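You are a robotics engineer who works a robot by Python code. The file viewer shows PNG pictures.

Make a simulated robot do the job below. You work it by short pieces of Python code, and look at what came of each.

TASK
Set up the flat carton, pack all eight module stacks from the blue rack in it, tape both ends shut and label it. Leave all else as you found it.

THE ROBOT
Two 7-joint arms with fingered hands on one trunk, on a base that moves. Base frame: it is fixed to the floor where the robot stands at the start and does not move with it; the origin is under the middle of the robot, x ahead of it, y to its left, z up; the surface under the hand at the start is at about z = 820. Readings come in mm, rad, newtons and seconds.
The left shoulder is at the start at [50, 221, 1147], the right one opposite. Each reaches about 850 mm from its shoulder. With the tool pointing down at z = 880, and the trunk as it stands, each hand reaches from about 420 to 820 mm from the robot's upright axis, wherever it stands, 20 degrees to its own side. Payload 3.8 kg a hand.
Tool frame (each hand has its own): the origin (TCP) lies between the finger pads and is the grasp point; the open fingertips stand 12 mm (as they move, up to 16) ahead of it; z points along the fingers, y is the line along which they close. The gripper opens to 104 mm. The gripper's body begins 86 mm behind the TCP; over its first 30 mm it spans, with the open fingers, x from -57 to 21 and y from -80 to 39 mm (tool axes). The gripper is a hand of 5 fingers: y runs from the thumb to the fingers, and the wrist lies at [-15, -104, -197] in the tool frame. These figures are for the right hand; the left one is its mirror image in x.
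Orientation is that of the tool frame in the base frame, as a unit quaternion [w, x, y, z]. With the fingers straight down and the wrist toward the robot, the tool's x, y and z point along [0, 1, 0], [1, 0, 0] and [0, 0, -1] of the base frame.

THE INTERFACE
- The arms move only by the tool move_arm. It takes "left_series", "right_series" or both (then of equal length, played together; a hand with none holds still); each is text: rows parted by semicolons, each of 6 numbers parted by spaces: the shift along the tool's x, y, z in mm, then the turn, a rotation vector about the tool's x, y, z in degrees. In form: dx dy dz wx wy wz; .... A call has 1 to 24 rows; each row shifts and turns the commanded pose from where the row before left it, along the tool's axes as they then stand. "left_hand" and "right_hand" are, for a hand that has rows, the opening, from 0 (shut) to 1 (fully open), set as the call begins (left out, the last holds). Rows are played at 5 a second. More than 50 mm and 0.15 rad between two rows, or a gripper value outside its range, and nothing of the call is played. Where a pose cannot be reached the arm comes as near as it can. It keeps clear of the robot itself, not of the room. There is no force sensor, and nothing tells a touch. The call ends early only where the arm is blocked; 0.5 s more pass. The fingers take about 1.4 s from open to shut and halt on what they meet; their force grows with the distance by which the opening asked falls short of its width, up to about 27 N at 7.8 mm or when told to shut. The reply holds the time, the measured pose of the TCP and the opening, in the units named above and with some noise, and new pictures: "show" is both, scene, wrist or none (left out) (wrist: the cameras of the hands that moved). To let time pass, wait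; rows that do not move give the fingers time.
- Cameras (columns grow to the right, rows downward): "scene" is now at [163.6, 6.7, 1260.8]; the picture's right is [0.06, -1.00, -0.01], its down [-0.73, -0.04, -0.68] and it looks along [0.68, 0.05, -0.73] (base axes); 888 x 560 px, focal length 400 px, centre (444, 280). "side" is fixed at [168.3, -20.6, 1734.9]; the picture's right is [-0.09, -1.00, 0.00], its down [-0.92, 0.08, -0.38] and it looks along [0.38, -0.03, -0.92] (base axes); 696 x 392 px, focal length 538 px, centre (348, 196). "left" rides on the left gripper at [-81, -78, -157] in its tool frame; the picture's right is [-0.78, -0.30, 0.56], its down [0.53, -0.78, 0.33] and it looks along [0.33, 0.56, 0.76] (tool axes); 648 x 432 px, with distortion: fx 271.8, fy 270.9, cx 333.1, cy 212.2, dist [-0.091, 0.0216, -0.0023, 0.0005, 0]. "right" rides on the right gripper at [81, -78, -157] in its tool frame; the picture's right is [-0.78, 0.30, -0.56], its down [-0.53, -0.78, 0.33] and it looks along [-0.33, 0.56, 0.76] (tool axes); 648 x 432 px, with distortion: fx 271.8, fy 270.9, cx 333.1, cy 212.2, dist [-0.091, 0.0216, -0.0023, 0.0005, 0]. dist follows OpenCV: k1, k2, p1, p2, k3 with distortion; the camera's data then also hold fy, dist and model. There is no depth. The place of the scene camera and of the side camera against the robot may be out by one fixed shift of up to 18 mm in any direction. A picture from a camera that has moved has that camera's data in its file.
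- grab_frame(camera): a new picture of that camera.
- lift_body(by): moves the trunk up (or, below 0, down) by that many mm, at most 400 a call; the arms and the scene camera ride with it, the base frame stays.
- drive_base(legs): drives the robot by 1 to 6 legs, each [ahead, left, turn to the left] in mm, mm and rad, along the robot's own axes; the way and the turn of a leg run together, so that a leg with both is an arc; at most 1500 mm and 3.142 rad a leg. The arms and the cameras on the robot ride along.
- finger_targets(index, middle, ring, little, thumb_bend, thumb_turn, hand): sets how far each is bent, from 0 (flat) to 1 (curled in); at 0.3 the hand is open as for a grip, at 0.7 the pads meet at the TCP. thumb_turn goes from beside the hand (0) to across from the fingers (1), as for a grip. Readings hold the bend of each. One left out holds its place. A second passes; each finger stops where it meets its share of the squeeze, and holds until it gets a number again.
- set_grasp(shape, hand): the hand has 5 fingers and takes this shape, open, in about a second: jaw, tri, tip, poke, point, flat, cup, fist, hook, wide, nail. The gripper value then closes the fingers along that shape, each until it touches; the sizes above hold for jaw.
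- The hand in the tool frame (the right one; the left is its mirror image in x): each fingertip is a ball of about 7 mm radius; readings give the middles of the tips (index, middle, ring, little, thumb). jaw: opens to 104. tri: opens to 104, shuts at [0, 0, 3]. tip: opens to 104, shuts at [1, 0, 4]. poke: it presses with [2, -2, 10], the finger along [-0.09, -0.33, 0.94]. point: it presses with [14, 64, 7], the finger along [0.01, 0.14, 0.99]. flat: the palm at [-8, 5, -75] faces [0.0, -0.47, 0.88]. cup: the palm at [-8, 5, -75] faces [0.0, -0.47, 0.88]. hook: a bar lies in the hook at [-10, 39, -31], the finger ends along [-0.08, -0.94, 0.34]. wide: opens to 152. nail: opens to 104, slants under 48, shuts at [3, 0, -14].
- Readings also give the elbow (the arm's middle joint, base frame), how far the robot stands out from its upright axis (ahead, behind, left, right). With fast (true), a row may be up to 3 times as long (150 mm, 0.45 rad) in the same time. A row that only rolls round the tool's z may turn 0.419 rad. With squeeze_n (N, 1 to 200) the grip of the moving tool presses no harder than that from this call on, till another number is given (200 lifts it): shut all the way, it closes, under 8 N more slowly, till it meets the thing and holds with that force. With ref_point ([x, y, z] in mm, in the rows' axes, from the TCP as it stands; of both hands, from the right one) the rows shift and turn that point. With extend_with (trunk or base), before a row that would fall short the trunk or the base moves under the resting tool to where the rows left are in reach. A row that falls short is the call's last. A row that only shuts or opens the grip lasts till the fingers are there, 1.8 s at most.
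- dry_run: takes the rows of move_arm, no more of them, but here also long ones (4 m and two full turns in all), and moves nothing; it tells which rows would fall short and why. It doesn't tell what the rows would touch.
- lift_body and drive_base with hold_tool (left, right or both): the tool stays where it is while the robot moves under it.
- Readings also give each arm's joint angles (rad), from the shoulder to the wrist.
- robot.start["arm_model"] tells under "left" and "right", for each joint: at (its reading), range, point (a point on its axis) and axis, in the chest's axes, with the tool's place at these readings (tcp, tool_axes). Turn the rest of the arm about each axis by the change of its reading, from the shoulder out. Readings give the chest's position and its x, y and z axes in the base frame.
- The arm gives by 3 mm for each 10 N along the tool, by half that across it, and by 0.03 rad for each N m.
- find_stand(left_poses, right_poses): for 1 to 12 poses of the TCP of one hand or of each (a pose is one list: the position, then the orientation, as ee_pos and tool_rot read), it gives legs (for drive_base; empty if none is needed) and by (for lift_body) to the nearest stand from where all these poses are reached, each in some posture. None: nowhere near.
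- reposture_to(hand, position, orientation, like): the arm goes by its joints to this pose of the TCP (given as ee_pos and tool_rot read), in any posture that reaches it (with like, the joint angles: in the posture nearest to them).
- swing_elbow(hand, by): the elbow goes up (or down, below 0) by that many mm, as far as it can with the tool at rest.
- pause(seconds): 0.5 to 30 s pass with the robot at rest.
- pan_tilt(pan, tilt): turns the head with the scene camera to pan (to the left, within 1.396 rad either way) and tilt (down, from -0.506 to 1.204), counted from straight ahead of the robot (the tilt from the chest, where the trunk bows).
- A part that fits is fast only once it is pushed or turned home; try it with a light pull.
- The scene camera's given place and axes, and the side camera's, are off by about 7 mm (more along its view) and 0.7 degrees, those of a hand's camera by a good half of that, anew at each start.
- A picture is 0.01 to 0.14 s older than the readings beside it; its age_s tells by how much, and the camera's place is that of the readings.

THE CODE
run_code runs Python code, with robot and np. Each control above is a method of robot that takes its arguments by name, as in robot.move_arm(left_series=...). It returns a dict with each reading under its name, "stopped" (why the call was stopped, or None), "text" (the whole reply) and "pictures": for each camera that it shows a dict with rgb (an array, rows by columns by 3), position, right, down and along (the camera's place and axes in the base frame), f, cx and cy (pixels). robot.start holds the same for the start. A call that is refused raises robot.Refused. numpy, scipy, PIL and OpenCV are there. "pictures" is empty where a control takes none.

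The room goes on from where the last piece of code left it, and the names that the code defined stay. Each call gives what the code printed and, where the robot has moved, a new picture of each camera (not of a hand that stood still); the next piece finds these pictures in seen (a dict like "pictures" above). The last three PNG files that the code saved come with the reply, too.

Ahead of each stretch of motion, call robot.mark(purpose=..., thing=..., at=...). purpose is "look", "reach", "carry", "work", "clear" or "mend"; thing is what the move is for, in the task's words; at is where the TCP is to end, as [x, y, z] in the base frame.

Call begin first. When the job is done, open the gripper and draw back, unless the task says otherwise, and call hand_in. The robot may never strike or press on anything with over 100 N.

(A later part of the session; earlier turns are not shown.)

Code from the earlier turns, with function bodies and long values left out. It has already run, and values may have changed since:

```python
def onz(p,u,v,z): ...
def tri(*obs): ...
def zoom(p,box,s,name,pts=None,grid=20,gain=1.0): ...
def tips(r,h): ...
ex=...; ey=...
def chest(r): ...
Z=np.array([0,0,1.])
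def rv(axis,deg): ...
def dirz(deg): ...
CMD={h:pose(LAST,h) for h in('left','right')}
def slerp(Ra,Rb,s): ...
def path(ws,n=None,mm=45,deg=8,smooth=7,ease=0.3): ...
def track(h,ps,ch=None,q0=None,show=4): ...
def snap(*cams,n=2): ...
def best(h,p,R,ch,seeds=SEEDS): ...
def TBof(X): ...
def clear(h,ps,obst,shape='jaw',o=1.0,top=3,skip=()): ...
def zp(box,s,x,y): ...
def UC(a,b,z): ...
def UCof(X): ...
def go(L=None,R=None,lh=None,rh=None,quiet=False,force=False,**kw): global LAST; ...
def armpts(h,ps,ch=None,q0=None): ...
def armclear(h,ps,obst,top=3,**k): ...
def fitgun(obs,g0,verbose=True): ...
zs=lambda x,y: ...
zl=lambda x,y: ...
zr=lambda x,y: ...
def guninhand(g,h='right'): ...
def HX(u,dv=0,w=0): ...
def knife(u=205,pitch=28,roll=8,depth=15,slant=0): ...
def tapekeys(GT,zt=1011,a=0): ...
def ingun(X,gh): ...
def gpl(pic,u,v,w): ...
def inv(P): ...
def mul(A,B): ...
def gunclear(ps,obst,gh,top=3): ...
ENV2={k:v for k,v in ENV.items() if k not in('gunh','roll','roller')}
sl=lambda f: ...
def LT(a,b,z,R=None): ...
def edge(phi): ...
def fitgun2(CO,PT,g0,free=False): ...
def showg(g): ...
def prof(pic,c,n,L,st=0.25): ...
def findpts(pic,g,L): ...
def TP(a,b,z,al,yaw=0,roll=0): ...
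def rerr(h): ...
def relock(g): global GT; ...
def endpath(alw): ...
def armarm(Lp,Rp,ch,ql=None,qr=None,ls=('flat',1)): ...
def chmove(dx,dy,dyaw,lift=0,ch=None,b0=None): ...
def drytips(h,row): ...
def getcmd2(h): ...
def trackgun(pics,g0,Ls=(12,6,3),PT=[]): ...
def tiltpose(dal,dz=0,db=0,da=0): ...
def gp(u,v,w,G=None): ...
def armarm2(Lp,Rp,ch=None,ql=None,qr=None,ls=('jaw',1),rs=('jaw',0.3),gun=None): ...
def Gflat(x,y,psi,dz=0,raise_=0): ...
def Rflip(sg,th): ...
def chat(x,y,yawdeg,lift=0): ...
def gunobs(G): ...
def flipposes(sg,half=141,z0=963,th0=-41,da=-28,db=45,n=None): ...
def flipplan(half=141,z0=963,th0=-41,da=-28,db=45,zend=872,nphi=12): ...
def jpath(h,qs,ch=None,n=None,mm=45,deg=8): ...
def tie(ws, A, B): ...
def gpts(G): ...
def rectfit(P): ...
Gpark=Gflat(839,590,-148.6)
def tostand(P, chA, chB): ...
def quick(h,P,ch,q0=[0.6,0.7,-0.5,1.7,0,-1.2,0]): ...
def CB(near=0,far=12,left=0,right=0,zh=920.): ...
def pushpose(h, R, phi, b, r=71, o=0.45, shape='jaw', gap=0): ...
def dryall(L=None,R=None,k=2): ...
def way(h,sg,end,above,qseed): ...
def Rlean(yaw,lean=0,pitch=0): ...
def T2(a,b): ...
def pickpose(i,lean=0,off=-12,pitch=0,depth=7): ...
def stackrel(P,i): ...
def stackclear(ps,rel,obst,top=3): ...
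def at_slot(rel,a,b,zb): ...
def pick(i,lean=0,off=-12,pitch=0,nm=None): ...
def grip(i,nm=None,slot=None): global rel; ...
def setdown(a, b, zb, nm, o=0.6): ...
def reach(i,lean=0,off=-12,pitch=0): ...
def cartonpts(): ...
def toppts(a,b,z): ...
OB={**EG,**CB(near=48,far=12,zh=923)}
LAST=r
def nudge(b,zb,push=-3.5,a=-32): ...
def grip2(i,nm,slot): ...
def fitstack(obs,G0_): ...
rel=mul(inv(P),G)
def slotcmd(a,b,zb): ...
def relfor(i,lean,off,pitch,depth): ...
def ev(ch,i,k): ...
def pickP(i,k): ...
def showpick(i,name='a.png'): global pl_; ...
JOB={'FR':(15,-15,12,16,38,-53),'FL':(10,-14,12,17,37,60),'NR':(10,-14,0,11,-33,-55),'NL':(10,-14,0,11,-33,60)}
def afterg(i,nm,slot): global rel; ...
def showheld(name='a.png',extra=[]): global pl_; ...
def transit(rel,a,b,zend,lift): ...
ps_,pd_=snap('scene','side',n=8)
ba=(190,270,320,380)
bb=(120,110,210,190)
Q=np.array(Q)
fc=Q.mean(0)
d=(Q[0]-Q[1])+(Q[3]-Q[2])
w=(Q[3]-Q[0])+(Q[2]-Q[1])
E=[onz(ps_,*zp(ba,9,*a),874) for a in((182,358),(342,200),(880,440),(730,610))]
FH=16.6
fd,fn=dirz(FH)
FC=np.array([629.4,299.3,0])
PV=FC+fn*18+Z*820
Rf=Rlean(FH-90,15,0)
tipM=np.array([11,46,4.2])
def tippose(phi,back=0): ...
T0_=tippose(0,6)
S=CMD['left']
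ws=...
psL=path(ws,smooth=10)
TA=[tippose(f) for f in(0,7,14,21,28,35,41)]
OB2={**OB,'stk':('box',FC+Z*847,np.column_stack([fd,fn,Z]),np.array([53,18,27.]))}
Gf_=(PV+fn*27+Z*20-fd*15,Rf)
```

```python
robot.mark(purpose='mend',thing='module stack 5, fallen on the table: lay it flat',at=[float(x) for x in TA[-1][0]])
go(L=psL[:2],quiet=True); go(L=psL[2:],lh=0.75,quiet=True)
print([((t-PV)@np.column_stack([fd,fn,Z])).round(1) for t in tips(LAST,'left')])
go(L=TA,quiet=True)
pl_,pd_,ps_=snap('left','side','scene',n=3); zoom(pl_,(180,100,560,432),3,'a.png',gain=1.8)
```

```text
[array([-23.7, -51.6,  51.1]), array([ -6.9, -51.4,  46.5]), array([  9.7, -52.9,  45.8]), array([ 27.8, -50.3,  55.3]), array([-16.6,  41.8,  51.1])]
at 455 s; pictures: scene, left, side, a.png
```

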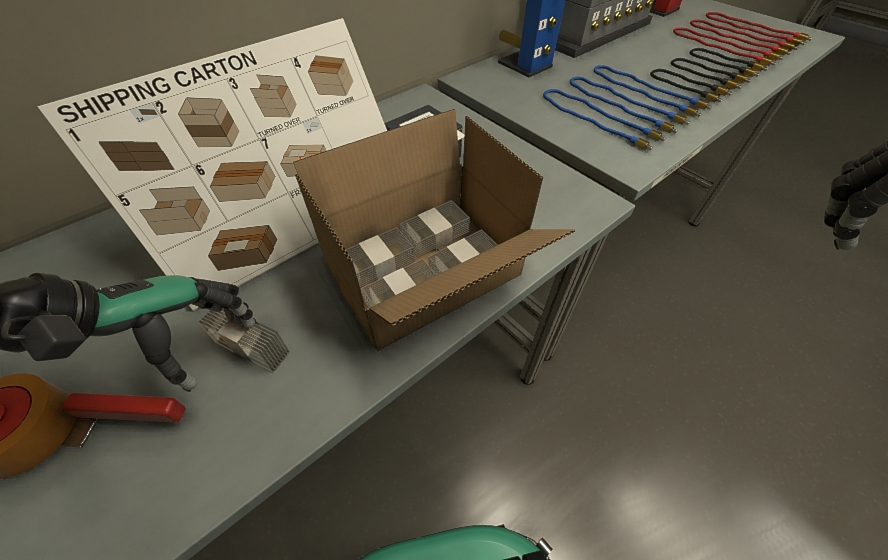

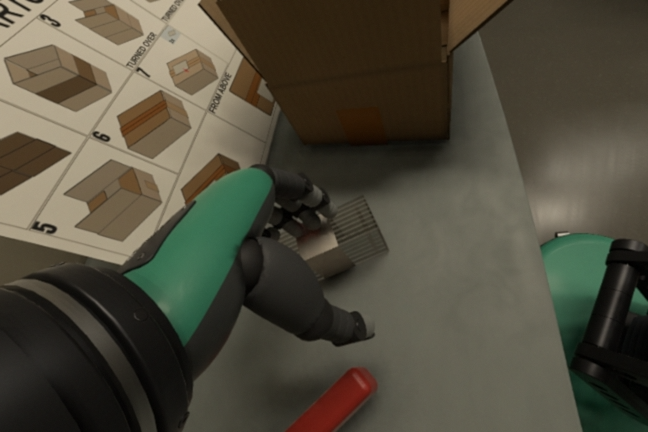

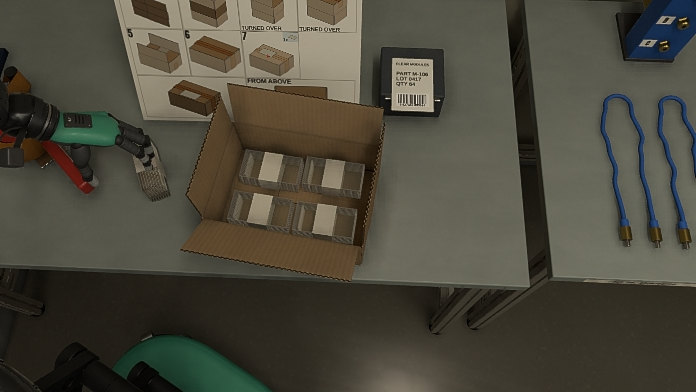

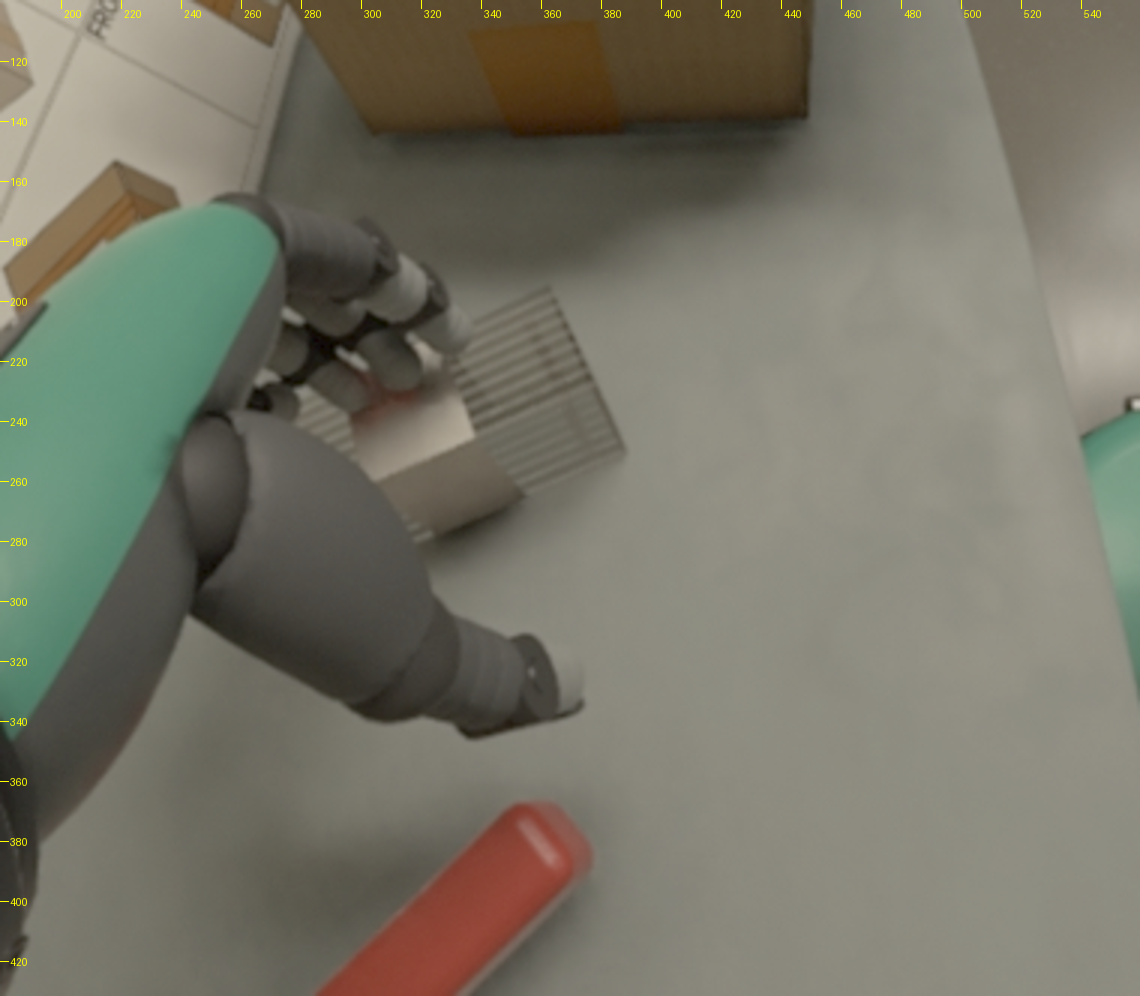

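```python
pl_,pd_,ps_=snap('left','side','scene',n=6)
zoom(pl_,(280,170,410,300),8,'a.png',gain=1.8,grid=10); zoom(ps_,(180,280,310,390),9,'b.png',gain=1.4,grid=10); zoom(pd_,(115,125,195,215),11,'c.png',gain=1.5,grid=10)
print([((t-PV)@np.column_stack([fd,fn,Z])).round(1) for t in tips(LAST,'left')])
```

```text
[array([-22.2,  -5.5,  69.1]), array([-5.5, -5.3, 64.4]), array([11.1, -6.8, 63.8]), array([29.2, -4.2, 73.3]), array([-15.2,  87.9,  68.9])]
at 455 s; pictures: a.png, b.png, c.png
```

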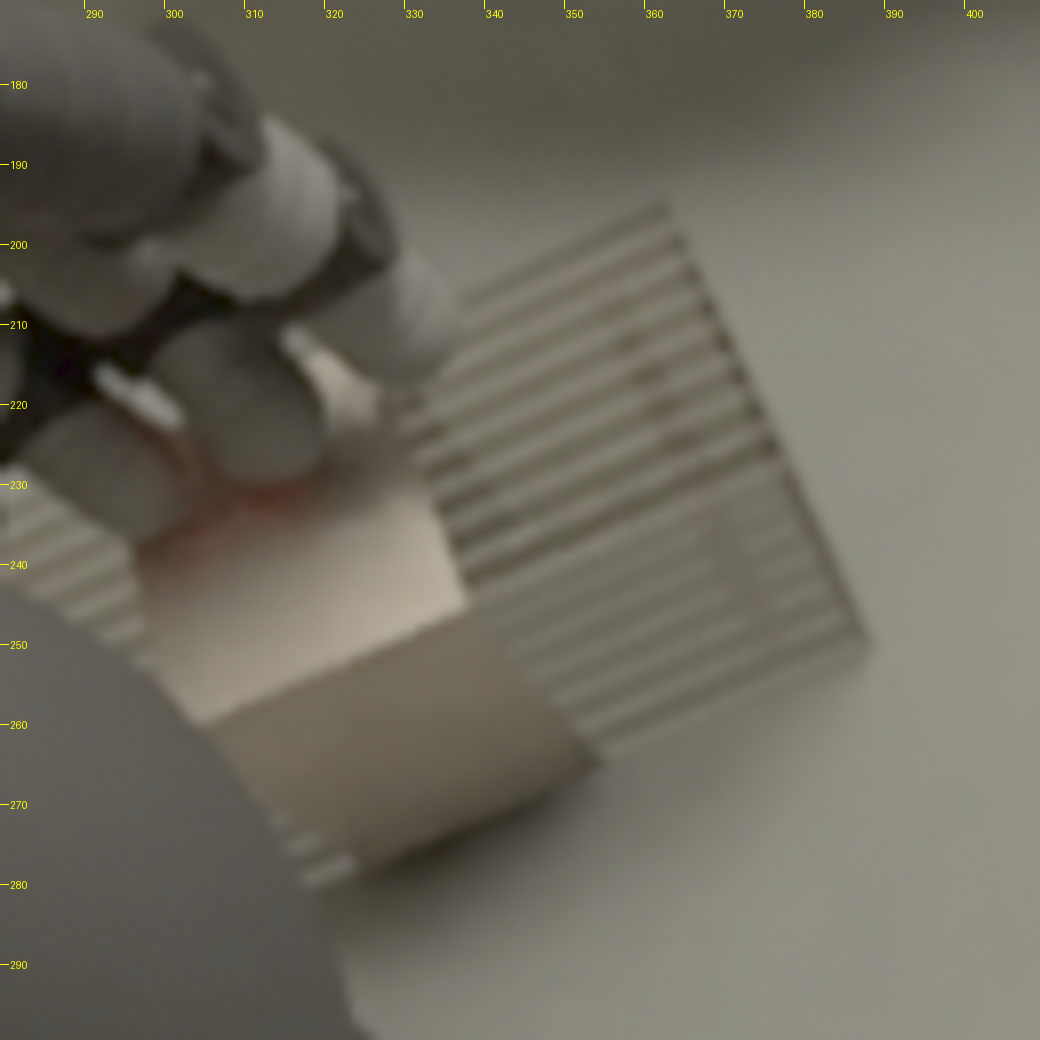

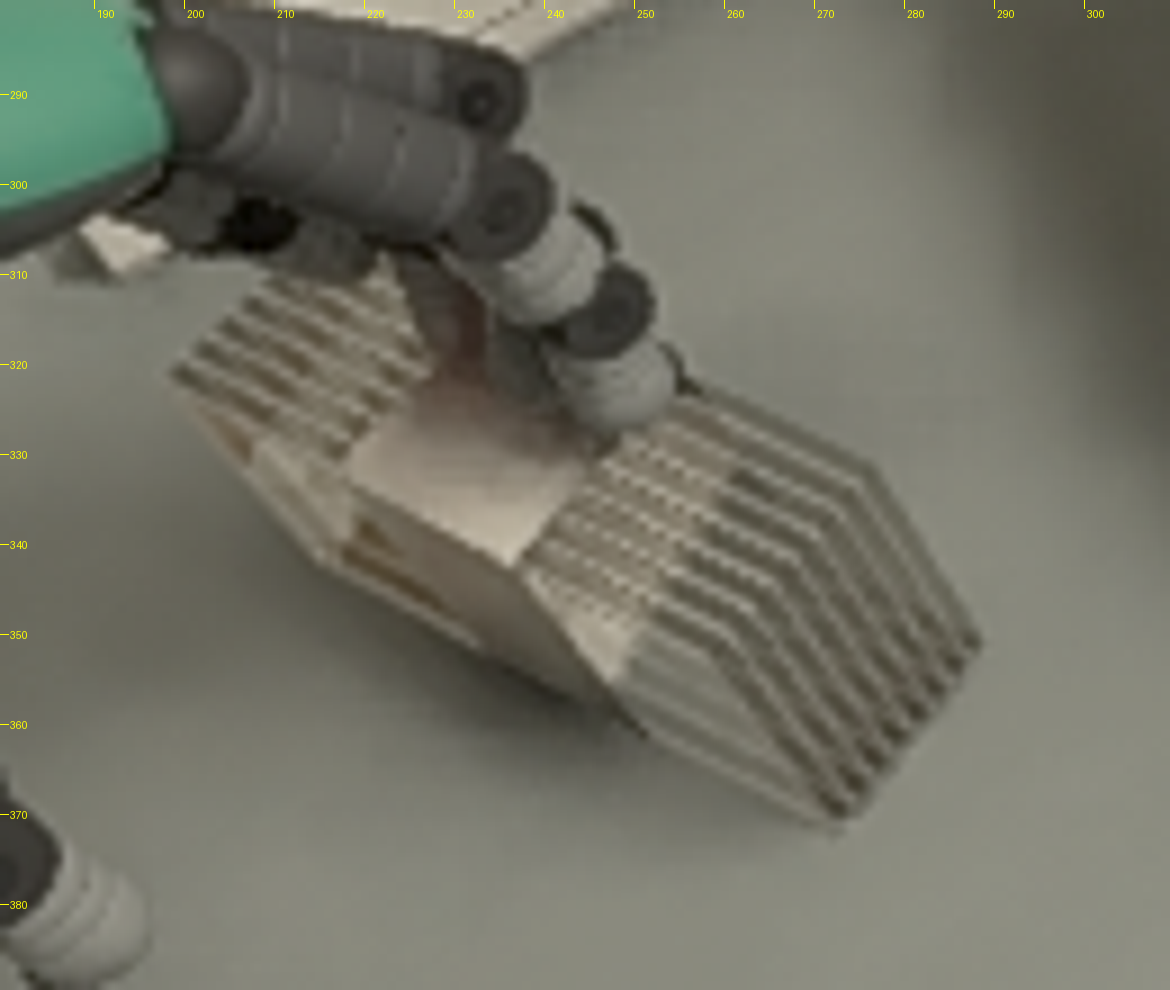

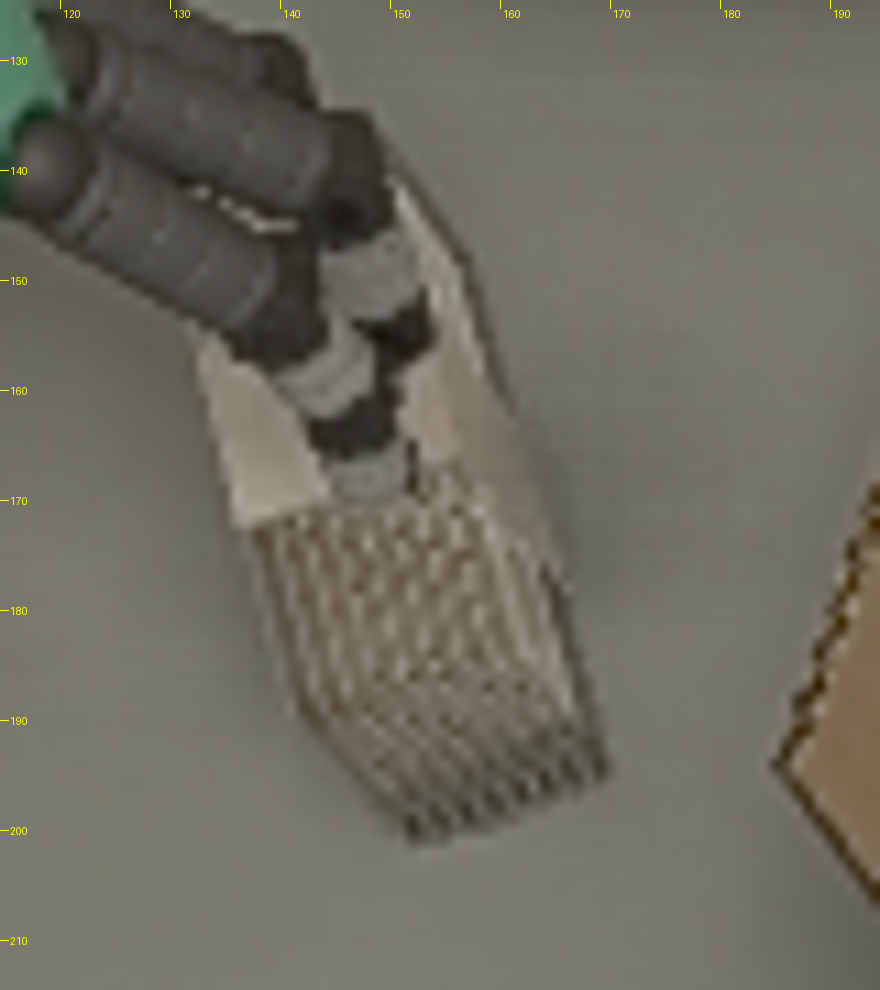

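```python
b1=(280,170,410,300); b2_=(180,280,310,390); b3=(115,125,195,215)
NL=[onz(pl_,*zp(b1,8,468,603),874.5),onz(ps_,*zp(b2_,9,513,565),874.5),onz(pd_,*zp(b3,11,238,527),874.5)]
FL=[onz(pl_,*zp(b1,8,205,725),874.5),onz(ps_,*zp(b2_,9,345,482),874.5)]
e1,e2=onz(ps_,*zp(b2_,9,172,375),874),onz(ps_,*zp(b2_,9,712,640),874); print(NL,FL,e1,e2,np.degrees(np.arctan2(*(e1-e2)[1::-1])))
print(onz(pl_,*zp(b1,8,668,200),874),onz(pl_,*zp(b1,8,780,452),874),onz(pl_,*zp(b1,8,875,650),820))
FH=np.degrees(np.arctan2(*(e1-e2)[1::-1])); fd,fn=dirz(FH); FC=np.mean(NL,0)+fd*17-fn*18.2; FC[2]=0; print(FC,FH)
Gs=(FC+Z*847.2,np.column_stack([Z,fd,np.cross(Z,fd)]))   # stack frame: width, length, thickness
Re=Rlean(FH,60,0); Pe=(FC+Z*862-fn*3,Re)
for o,t in(('idx',(-6,60,3)),('mid',(11,60,4)),('ring',(28,60,0)),('lit',(43,57,-19)),('th',(0,-60,2))): print(o,((Pe[0]+Re@np.array(t)-FC)@np.column_stack([fd,fn,Z])).round(1))
OB2={**OB,'stk':('box',FC+Z*847,np.column_stack([fd,fn,Z]),np.array([53,18,27.]))}
clear('left',[Pe],OB2,'wide',0.84,top=5); print(best('left',*Pe,chest(LAST))[:2])
# in the carton: length along -ey, the face that is now toward the hand (left) on top
Gc=(UC(54,-52,863.5+18.2),np.column_stack([-ex,-ey,Z])); print(np.linalg.det(Gc[1]),np.linalg.det(Gs[1]))
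rel_e=mul(inv(Pe),Gs); Pc=mul(Gc,inv(rel_e)); print(UCof(Pc[0]),(np.array([ex,ey,Z])@Pc[1]).round(2))
LOW={'low%d'%i:('box',UC(a,b,845),np.column_stack([ex,ey,Z]),np.array([27,53,18.3])) for i,(a,b) in enumerate(((54,-53),(48,60),(-34,-54),(-35,60)))}
clear('left',[Pc],{**OB,**LOW},'wide',0.72,top=6); print(best('left',*Pc,chest(LAST))[:2])
```

```text
[array([604.6, 330.3, 874.5]), array([602.2, 332.4, 874.5]), array([601.6, 331.6, 874.5])] [array([633.7, 339.5, 874.5]), array([632.8, 341.6, 874.5])] [669.3 349.7 874. ] [570.9 319.8 874. ] 16.87339005251192
[580.6 286.3 874. ] [571.4 318.9 874. ] [570.7 320.4 820. ]
[624.4 319.    0. ] 16.87339005251192
idx [ 60.   -8.6 865.7]
mid [ 60.   -1.  850.5]
ring [ 60.   11.  837.8]
lit [ 57.   35.  834.3]
th [-60.   -4.7 861. ]
left clear: [((-3, 'palm', 0), 'gunH'), ((5, 'thumb', 0), 'stk'), ((10, 'lit', 0), 'table'), ((49, 'ring', 0), 'sign'), ((83, 'lit', 0), 'gunN')]
(array([-0.4,  0.3, -0.1,  2.1, -0.4, -0.6,  1.9]), 0.3885016469096074)
0.9999999999999999 0.9999999999999999
[ 39.2 -52.  878.7] [[ 0.9  0.   0.5]
 [ 0.  -1.  -0. ]
 [ 0.5  0.  -0.9]]
left clear: [((-1, 'cam', 0), 'nearF'), ((3, 'mid', 0), 'rightW'), ((5, 'ring', 0), 'rightF'), ((6, 'idx', 0), 'low0'), ((6, 'thumb', 0), 'low1'), ((17, 'lit', 0), 'farW')]
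(array([ 1.2,  0.1, -1.4,  1.2,  0.6, -0.8, -0.1]), 0.5495853658690409)
at 455 s; pictures: none, as the robot has not moved
```

```python
def gunobs2(G):
    Rh_=G[1]@rv(Z,7.5); o=gunobs(G); o['gunH']=('box',G[0]+G[1]@np.array([230,0,0.]),Rh_,np.array([62,11,15.])); return o
hp=[onz(ps_,u,v,865) for u,v in((183,399),(179,413),(66,394))]; print(hp,[Gpark[0]+Gpark[1]@HX(u,dv,15) for u,dv in((291,11),(291,-11),(168,11))])
EG={**ENV2,**gunobs2(Gpark)}; OB={**EG,**CB(near=48,far=12,zh=923)}; OB2={**OB,'stk':('box',FC+Z*847,np.column_stack([fd,fn,Z]),np.array([53,18,27.]))}
for lam,z in((60,862),(58,862),(56,861)):
    Pe=(FC+Z*z-fn*3,Rlean(FH,lam,0)); clear('left',[Pe],OB2,'wide',0.86,top=3)
Pe=(FC+Z*861.5-fn*3,Rlean(FH,58,0))
S=CMD['left']; W1=(S[0]+Z*45,S[1]); W2=(Pe[0]+Z*62+fn*10,Pe[1])
psA=path([S,W1,(W1[0]*.5+W2[0]*.5+Z*12,slerp(S[1],Pe[1],.5)),W2],smooth=8); psB=path([W2,Pe],n=3)
print(len(psA),track('left',psA+psB,show=2)[1:]); clear('left',psA[1:],OB2,'jaw',0.75); clear('left',[psA[-1]],OB2,'wide',1.0); clear('left',psB,OB2,'wide',0.86); armclear('left',psA+psB,OB); dryall(psA+psB,k=1)
```

```text
[array([587.3, 415.5, 865. ]), array([574.4, 426.6, 865. ]), array([697.7, 507.3, 865. ])] [array([602.1, 423.3, 865. ]), array([588.3, 440.4, 865. ]), array([697.8, 500.5, 865. ])]
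left clear: [((-1, 'palm', 0), 'gunH'), ((7, 'thumb', 0), 'stk'), ((10, 'lit', 0), 'table')]
left clear: [((1, 'palm', 0), 'gunH'), ((7, 'thumb', 0), 'stk'), ((12, 'lit', 0), 'table')]
left clear: [((3, 'palm', 0), 'gunH'), ((7, 'thumb', 0), 'stk'), ((12, 'lit', 0), 'table')]
left 0 [598.8 354.5 919.3] [1.11, 1.4, -1.4, 2.06, 1.63, -0.67, -0.05] e 0 0 elb [ 524.  772. 1196.] wr [ 632.  474. 1106.]
left 2 [601.7 351.  936.4] [1.09, 1.48, -1.39, 2.13, 1.57, -0.54, 0.17] e 0 0 elb [ 512.  787. 1206.] wr [ 620.  491. 1110.]
left 4 [605.2 346.7 938.3] [1.04, 1.53, -1.41, 2.2, 1.27, -0.36, 0.62] e 0 0 elb [ 501.  798. 1211.] wr [ 600.  506. 1095.]
left 6 [608.9 342.1 940.3] [0.97, 1.56, -1.43, 2.26, 0.5, -0.3, 1.55] e 0 0 elb [ 495.  804. 1214.] wr [ 573.  514. 1079.]
left 8 [612.7 337.5 937.9] [0.9, 1.55, -1.46, 2.32, -0.13, -0.46, 2.32] e 0 0 elb [ 497.  802. 1208.] wr [ 543.  512. 1060.]
left 10 [616.4 333.  932.4] [0.82, 1.48, -1.47, 2.34, -0.33, -0.71, 2.67] e 0 0 elb [ 504.  793. 1191.] wr [ 514.  500. 1040.]
left 12 [619.7 329.  927.5] [0.75, 1.38, -1.45, 2.35, -0.39, -0.95, 2.86] e 0 0 elb [ 512.  779. 1167.] wr [ 490.  483. 1025.]
left 14 [622.3 325.7 923.5] [0.65, 1.28, -1.38, 2.33, -0.4, -1.14, 2.96] e 0 0 elb [ 515.  765. 1140.] wr [ 472.  463. 1015.]
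left 16 [624.3 319.1 880.8] [0.44, 1.17, -1.23, 2.2, -0.51, -1.09, 2.96] e 0 0 elb [ 502.  757. 1104.] wr [474. 457. 973.]
left 17 [625.2 316.1 861.5] [0.37, 1.12, -1.18, 2.14, -0.55, -1.06, 2.96] e 0 0 elb [ 495.  753. 1088.] wr [474. 454. 953.]
15 (np.float64(0.009411827864577114), np.float64(0.04075411546463181))
left clear: [((20, 'ring', 13), 'stk'), ((49, 'lit', 13), 'gunH'), ((68, 'lit', 13), 'table')]
left clear: [((42, 'ring', 0), 'stk'), ((49, 'lit', 0), 'gunH'), ((77, 'lit', 0), 'table')]
left clear: [((1, 'palm', 2), 'gunH'), ((7, 'thumb', 2), 'stk'), ((11, 'lit', 2), 'table')]
left arm clear: [((83, 9, 17), 'table'), ((94, 9, 17), 'gunH'), ((116, 4, 17), 'rack')]
every row is in reach
at 455 s; pictures: scene, side
```

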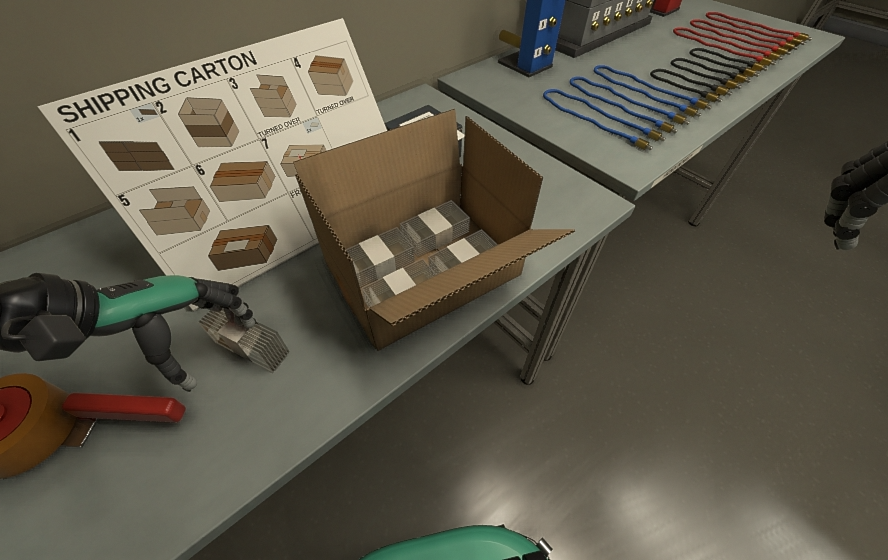

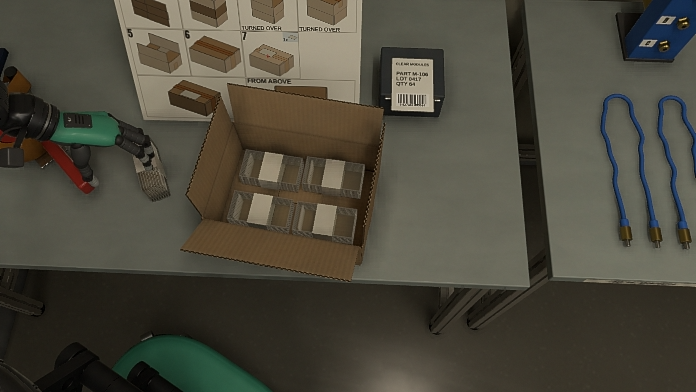

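```python
Gpark=Gflat(839,590,-148.6); 
def gunobs2(G):
    Rh_=G[1]@rv(Z,7.5); o=gunobs(G); o['gunH']=('box',G[0]+G[1]@np.array([238,0,0.]),Rh_,np.array([71,12,15.])); return o
EG={**ENV2,**gunobs2(Gpark)}; OB={**EG,**CB(near=48,far=12,zh=923)}
Rf=Rlean(FH-90,15,0); Pn=(FC+Z*864.4-fd*15,Rf); PVr=FC-fn*18+Z*820
def roll_(phi,dz=0.5): Rr=rv(fd,phi); return (PVr+Rr@(Pn[0]-PVr)+Z*dz,Rr@Pn[1])
RO=[roll_(f) for f in np.linspace(0,50,8)[1:]]; print(((RO[-1][0]-PVr)@np.column_stack([fd,fn,Z])).round(1))
E_=RO[-1]; out=[(E_[0]-fn*d+Z*z,E_[1]) for d,z in((8,0),(17,1),(27,4))]
S=CMD['left']; dn=path([S,(Pn[0]+Z*24,Rf),Pn],n=4,smooth=2)
OB2={**OB,'stk':('box',FC+Z*847,np.column_stack([fd,fn,Z]),np.array([53,18,27.]))}
clear('left',dn,OB2,'jaw',0.75); clear('left',RO+out,OB,'jaw',0.5,top=4); armclear('left',RO+out,OB); print(track('left',dn+RO+out,show=4)[1:]); dryall(dn+RO+out,k=1)
```

```text
[-15.  -22.4  42.8]
left clear: [((1, 'ring', 0), 'stk'), ((26, 'thumb', 0), 'gunH'), ((30, 'ring', 3), 'table')]
left clear: [((5, 'ring', 7), 'table'), ((11, 'cam', 7), 'leftF'), ((13, 'palm', 9), 'farW'), ((13, 'palm', 9), 'leftW')]
left arm clear: [((32, 9, 9), 'farF'), ((39, 9, 9), 'leftF'), ((87, 9, 9), 'sign')]
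left 0 [602.6 341.1 889.4] [1.08, 1.32, -1.43, 1.99, 1.59, -0.62, -0.05] e 0 0 elb [ 534.  755. 1181.] wr [ 635.  460. 1076.]
left 4 [611.7 309.2 866.8] [1.11, 1.12, -1.43, 1.83, 1.5, -0.78, 0.06] e 0 0 elb [ 557.  707. 1157.] wr [ 651.  405. 1065.]
left 8 [618.5 286.6 867.1] [1.28, 0.71, -1.48, 1.4, 1.54, -1.34, 0.16] e 0 0 elb [ 583.  587. 1148.] wr [ 688.  283. 1080.]
left 12 [626.7 259.6 863.8] [1.33, 0.38, -1.54, 0.92, 1.58, -1.56, 0.07] e 0 0 elb [ 566.  490. 1145.] wr [ 711.  206. 1064.]
left 13 [629.6 250.1 866.8] [1.33, 0.33, -1.53, 0.84, 1.58, -1.57, 0.05] e 0 0 elb [ 561.  477. 1147.] wr [ 714.  197. 1067.]
(np.float64(0.002211096441492154), np.float64(0.43520140123442697))
every row is in reach
at 455 s; pictures: scene, side
```

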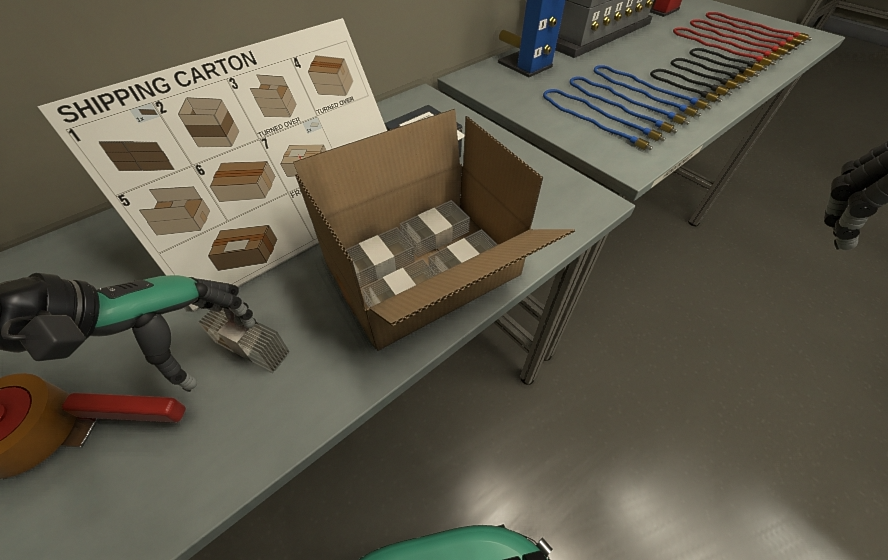

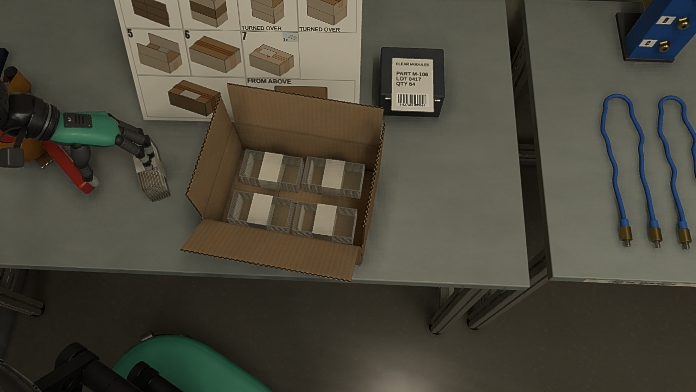

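```python
import inspect
print(LAST['text'][:1500])
print([ (np.round(p[0],1)) for p in dn])
print([ (np.round(p[0],1)) for p in RO])
print([ (np.round(p[0],1)) for p in out])
S=snap('scene','side','left')
```

```text
time_s: 455.3
left_ee_pos: [598.1, 351.3, 891.9]
left_tool_rot: [0.018, 0.981, 0.146, -0.131]
left_width: 78.2
left_shape: jaw
left_bend: [0.4, 0.4, 0.4, 0.42, 0.39, 0.99]
left_fingertips: [[-6.4, 46.2, 4.5], [11.0, 46.1, 4.6], [27.2, 47.7, 0.9], [42.2, 45.2, -13.0], [1.0, -47.1, 3.0]]
left_joint angles: [1.08, 1.363, -1.433, 2.023, 1.595, -0.614, -0.052]
left_elbow: [529.1, 766.1, 1190.0]
right_ee_pos: [116.6, -82.8, 1080.2]
right_tool_rot: [0.002, 0.628, 0.778, 0.002]
right_width: 32.6
right_shape: jaw
right_bend: [0.58, 0.58, 0.58, 0.58, 0.57, 1.0]
right_fingertips: [[5.7, 21.6, 4.0], [-11.6, 23.0, 3.6], [-28.4, 24.1, -0.8], [-43.3, 25.6, -11.1], [0.2, -24.1, 3.3]]
right_joint angles: [-0.463, 0.876, 1.127, 2.138, 1.756, -1.791, -0.703]
right_elbow: [-162.6, 74.9, 1076.7]
left joints allow a turn about the tool's z of: [2.967, -2.793]
trunk travel left (down, up): [-303.0, 153.0]
robot x, y, heading: [144.8, 424.1, -0.631]
stands out: [486.0, 352.0, 568.0, 565.0]
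chest position: [138.4, 429.2, 1232.3]
chest axes: [[0.8059, -0.5888, -0.0623], [0.5899, 0.8075, -0.0001], [0.0504, -0.0367, 0.9981]]
head pan, tilt: [-0.201, 0.85]
[array([602.6, 341.1, 889.4]), array([607.3, 324.3, 888.7]), array([610. , 314.6, 878.4]), array([610. , 314.6, 864.4])]
[array([611.7, 309.2, 866.8]), array([613.4, 303.6, 868. ]), array([615.1, 297.9, 868.4]), array([616.8, 292.2, 868.1]), array([618.5, 286.6, 867.1]), array([620.2, 281.1, 865.3]), array([621.8, 275.9, 862.8])]
[array([624.1, 268.2, 862.8]), array([626.7, 259.6, 863.8]), array([629.6, 250.1, 866.8])]
at 455 s; pictures: none, as the robot has not moved
```

```python
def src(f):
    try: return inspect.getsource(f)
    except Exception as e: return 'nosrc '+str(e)
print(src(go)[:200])
print(type(S), S.keys() if isinstance(S,dict) else len(S))
from PIL import Image
for k,p in (S.items() if isinstance(S,dict) else zip(['scene','side','left'],S)):
    im=Image.fromarray(p['rgb']); im=im.resize((im.width*2,im.height*2),Image.LANCZOS); im.save(k+'.png')
print(FC,FH,fd,fn)
print(np.round(Pn[0],1)); print(np.round(Pn[1],3))
print(rel)
print(JOB)
```

```text
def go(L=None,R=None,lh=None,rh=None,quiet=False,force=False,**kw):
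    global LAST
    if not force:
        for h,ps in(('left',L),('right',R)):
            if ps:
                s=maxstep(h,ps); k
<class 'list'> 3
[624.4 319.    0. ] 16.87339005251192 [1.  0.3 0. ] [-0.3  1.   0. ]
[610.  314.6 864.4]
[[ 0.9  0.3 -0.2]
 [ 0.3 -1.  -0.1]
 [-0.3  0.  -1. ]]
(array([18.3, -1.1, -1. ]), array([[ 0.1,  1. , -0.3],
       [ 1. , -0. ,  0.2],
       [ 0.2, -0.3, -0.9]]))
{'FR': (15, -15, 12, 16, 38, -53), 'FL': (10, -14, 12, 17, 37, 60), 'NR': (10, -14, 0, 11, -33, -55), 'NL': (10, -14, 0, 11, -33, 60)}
at 455 s; pictures: scene.png, side.png, left.png
```

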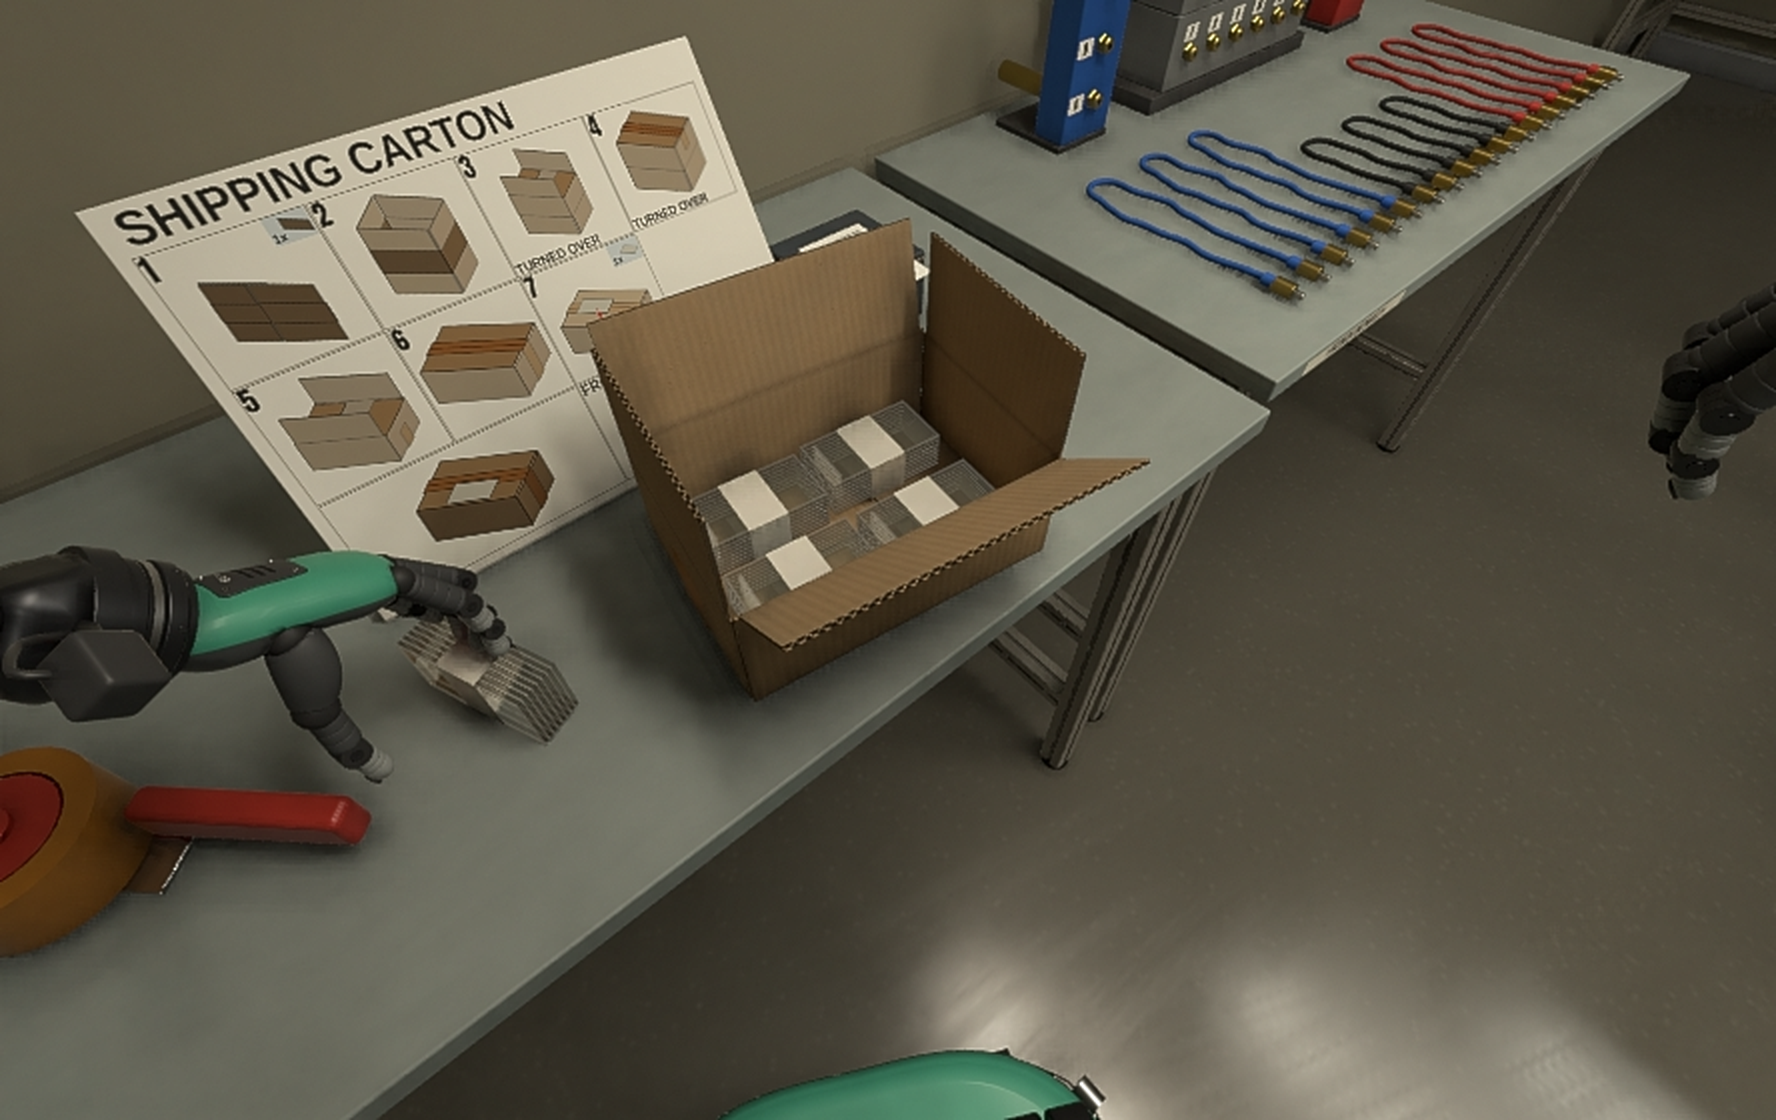

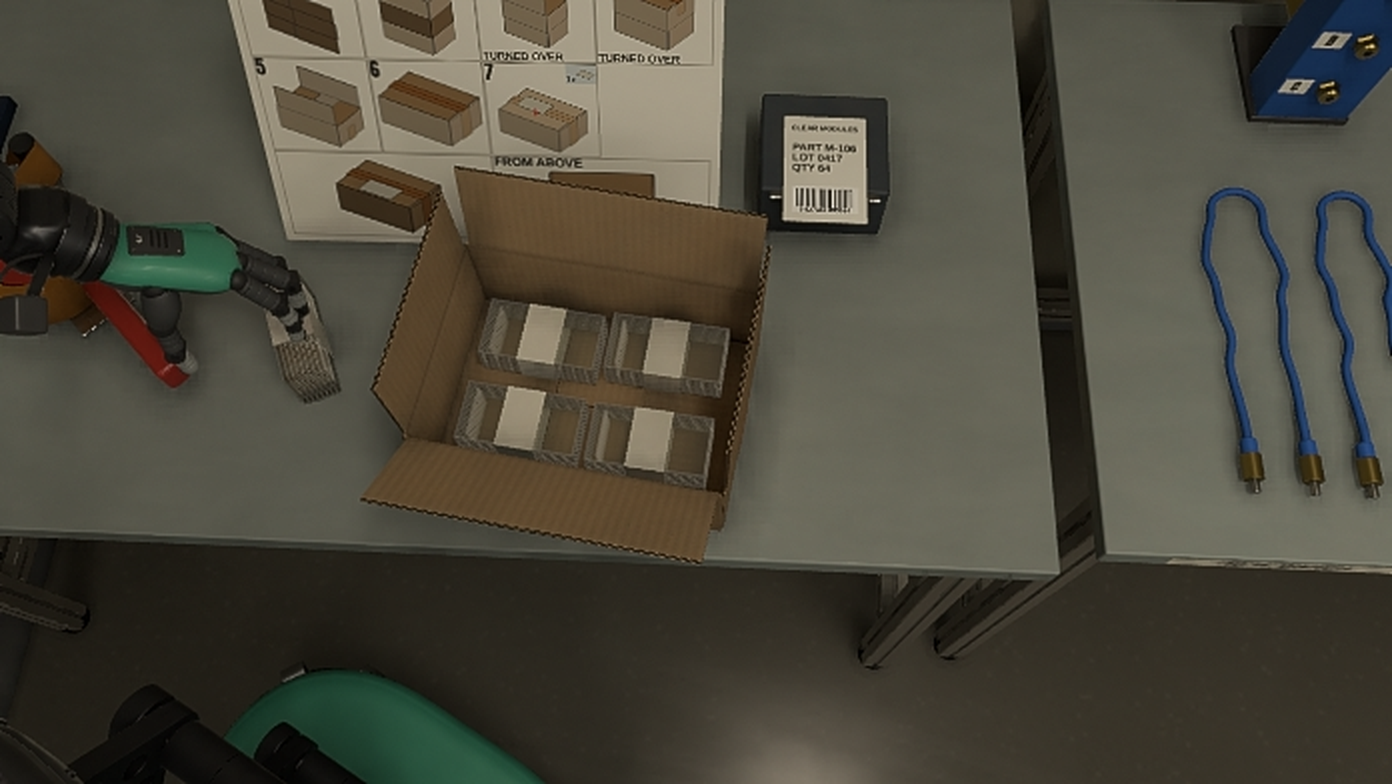

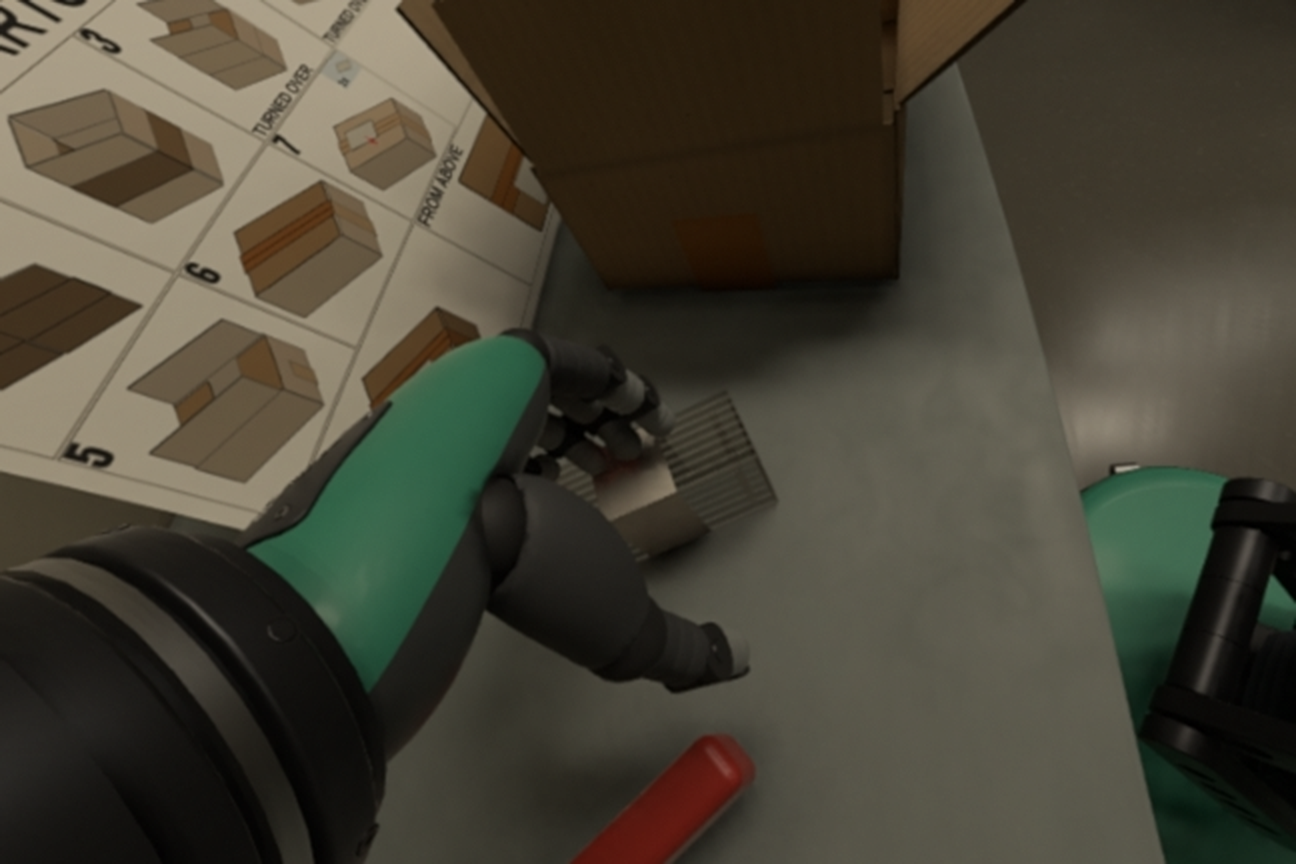

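```python
dn2=[(dn[0][0]+np.array([0,0,2.5]),dn[0][1]),(dn[1][0]+np.array([0,0,2.]),dn[1][1])]+dn[2:]
robot.mark(purpose='mend',thing='fallen module stack',at=[float(x) for x in Pn[0]])
go(L=dn2,lh=0.75)
r=go(L=[Pn,Pn,Pn],lh=0.0,squeeze_n=10)
print(LAST['left_width'],LAST['left_bend'])
S=snap('scene','side','left')
zoom(S[0],(120,260,340,420),4,'a.png'); zoom(S[2],(220,130,440,370),4,'b.png')
```

```text
left [608.9 311.7 865.1] err [-1.1 -2.9  0.7] 0.4deg w 78.2 q [1.1, 1.19, -1.48, 1.88, 1.54, -0.6, -0.01] elb [548.0, 724.0, 1165.0]
right [ 116.9  -83.  1080.1] err [ 0.9 -1.4 -1.2] 0.1deg w 32.6 q [-0.46, 0.87, 1.13, 2.14, 1.75, -1.79, -0.7] elb [-160.0, 75.0, 1082.0]
t 456.5 stopped None chest [136.4, 429.5, 1233.0] base [144.8, 424.1, -0.629]
left [608.9 311.8 865.4] err [-1.1 -2.8  1. ] 0.2deg w 30.9 q [1.1, 1.19, -1.48, 1.88, 1.54, -0.6, -0.01] elb [548.0, 724.0, 1165.0]
right [ 116.8  -83.  1080.1] err [ 0.8 -1.4 -1.2] 0.1deg w 32.6 q [-0.46, 0.87, 1.13, 2.14, 1.75, -1.79, -0.7] elb [-160.0, 75.0, 1082.0]
t 459.2 stopped None chest [136.3, 429.4, 1233.0] base [144.8, 424.1, -0.629]
30.9 [0.61, 0.61, 0.61, 0.44, 0.55, 1.0]
at 459 s; pictures: scene, left, side, a.png, b.png
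```

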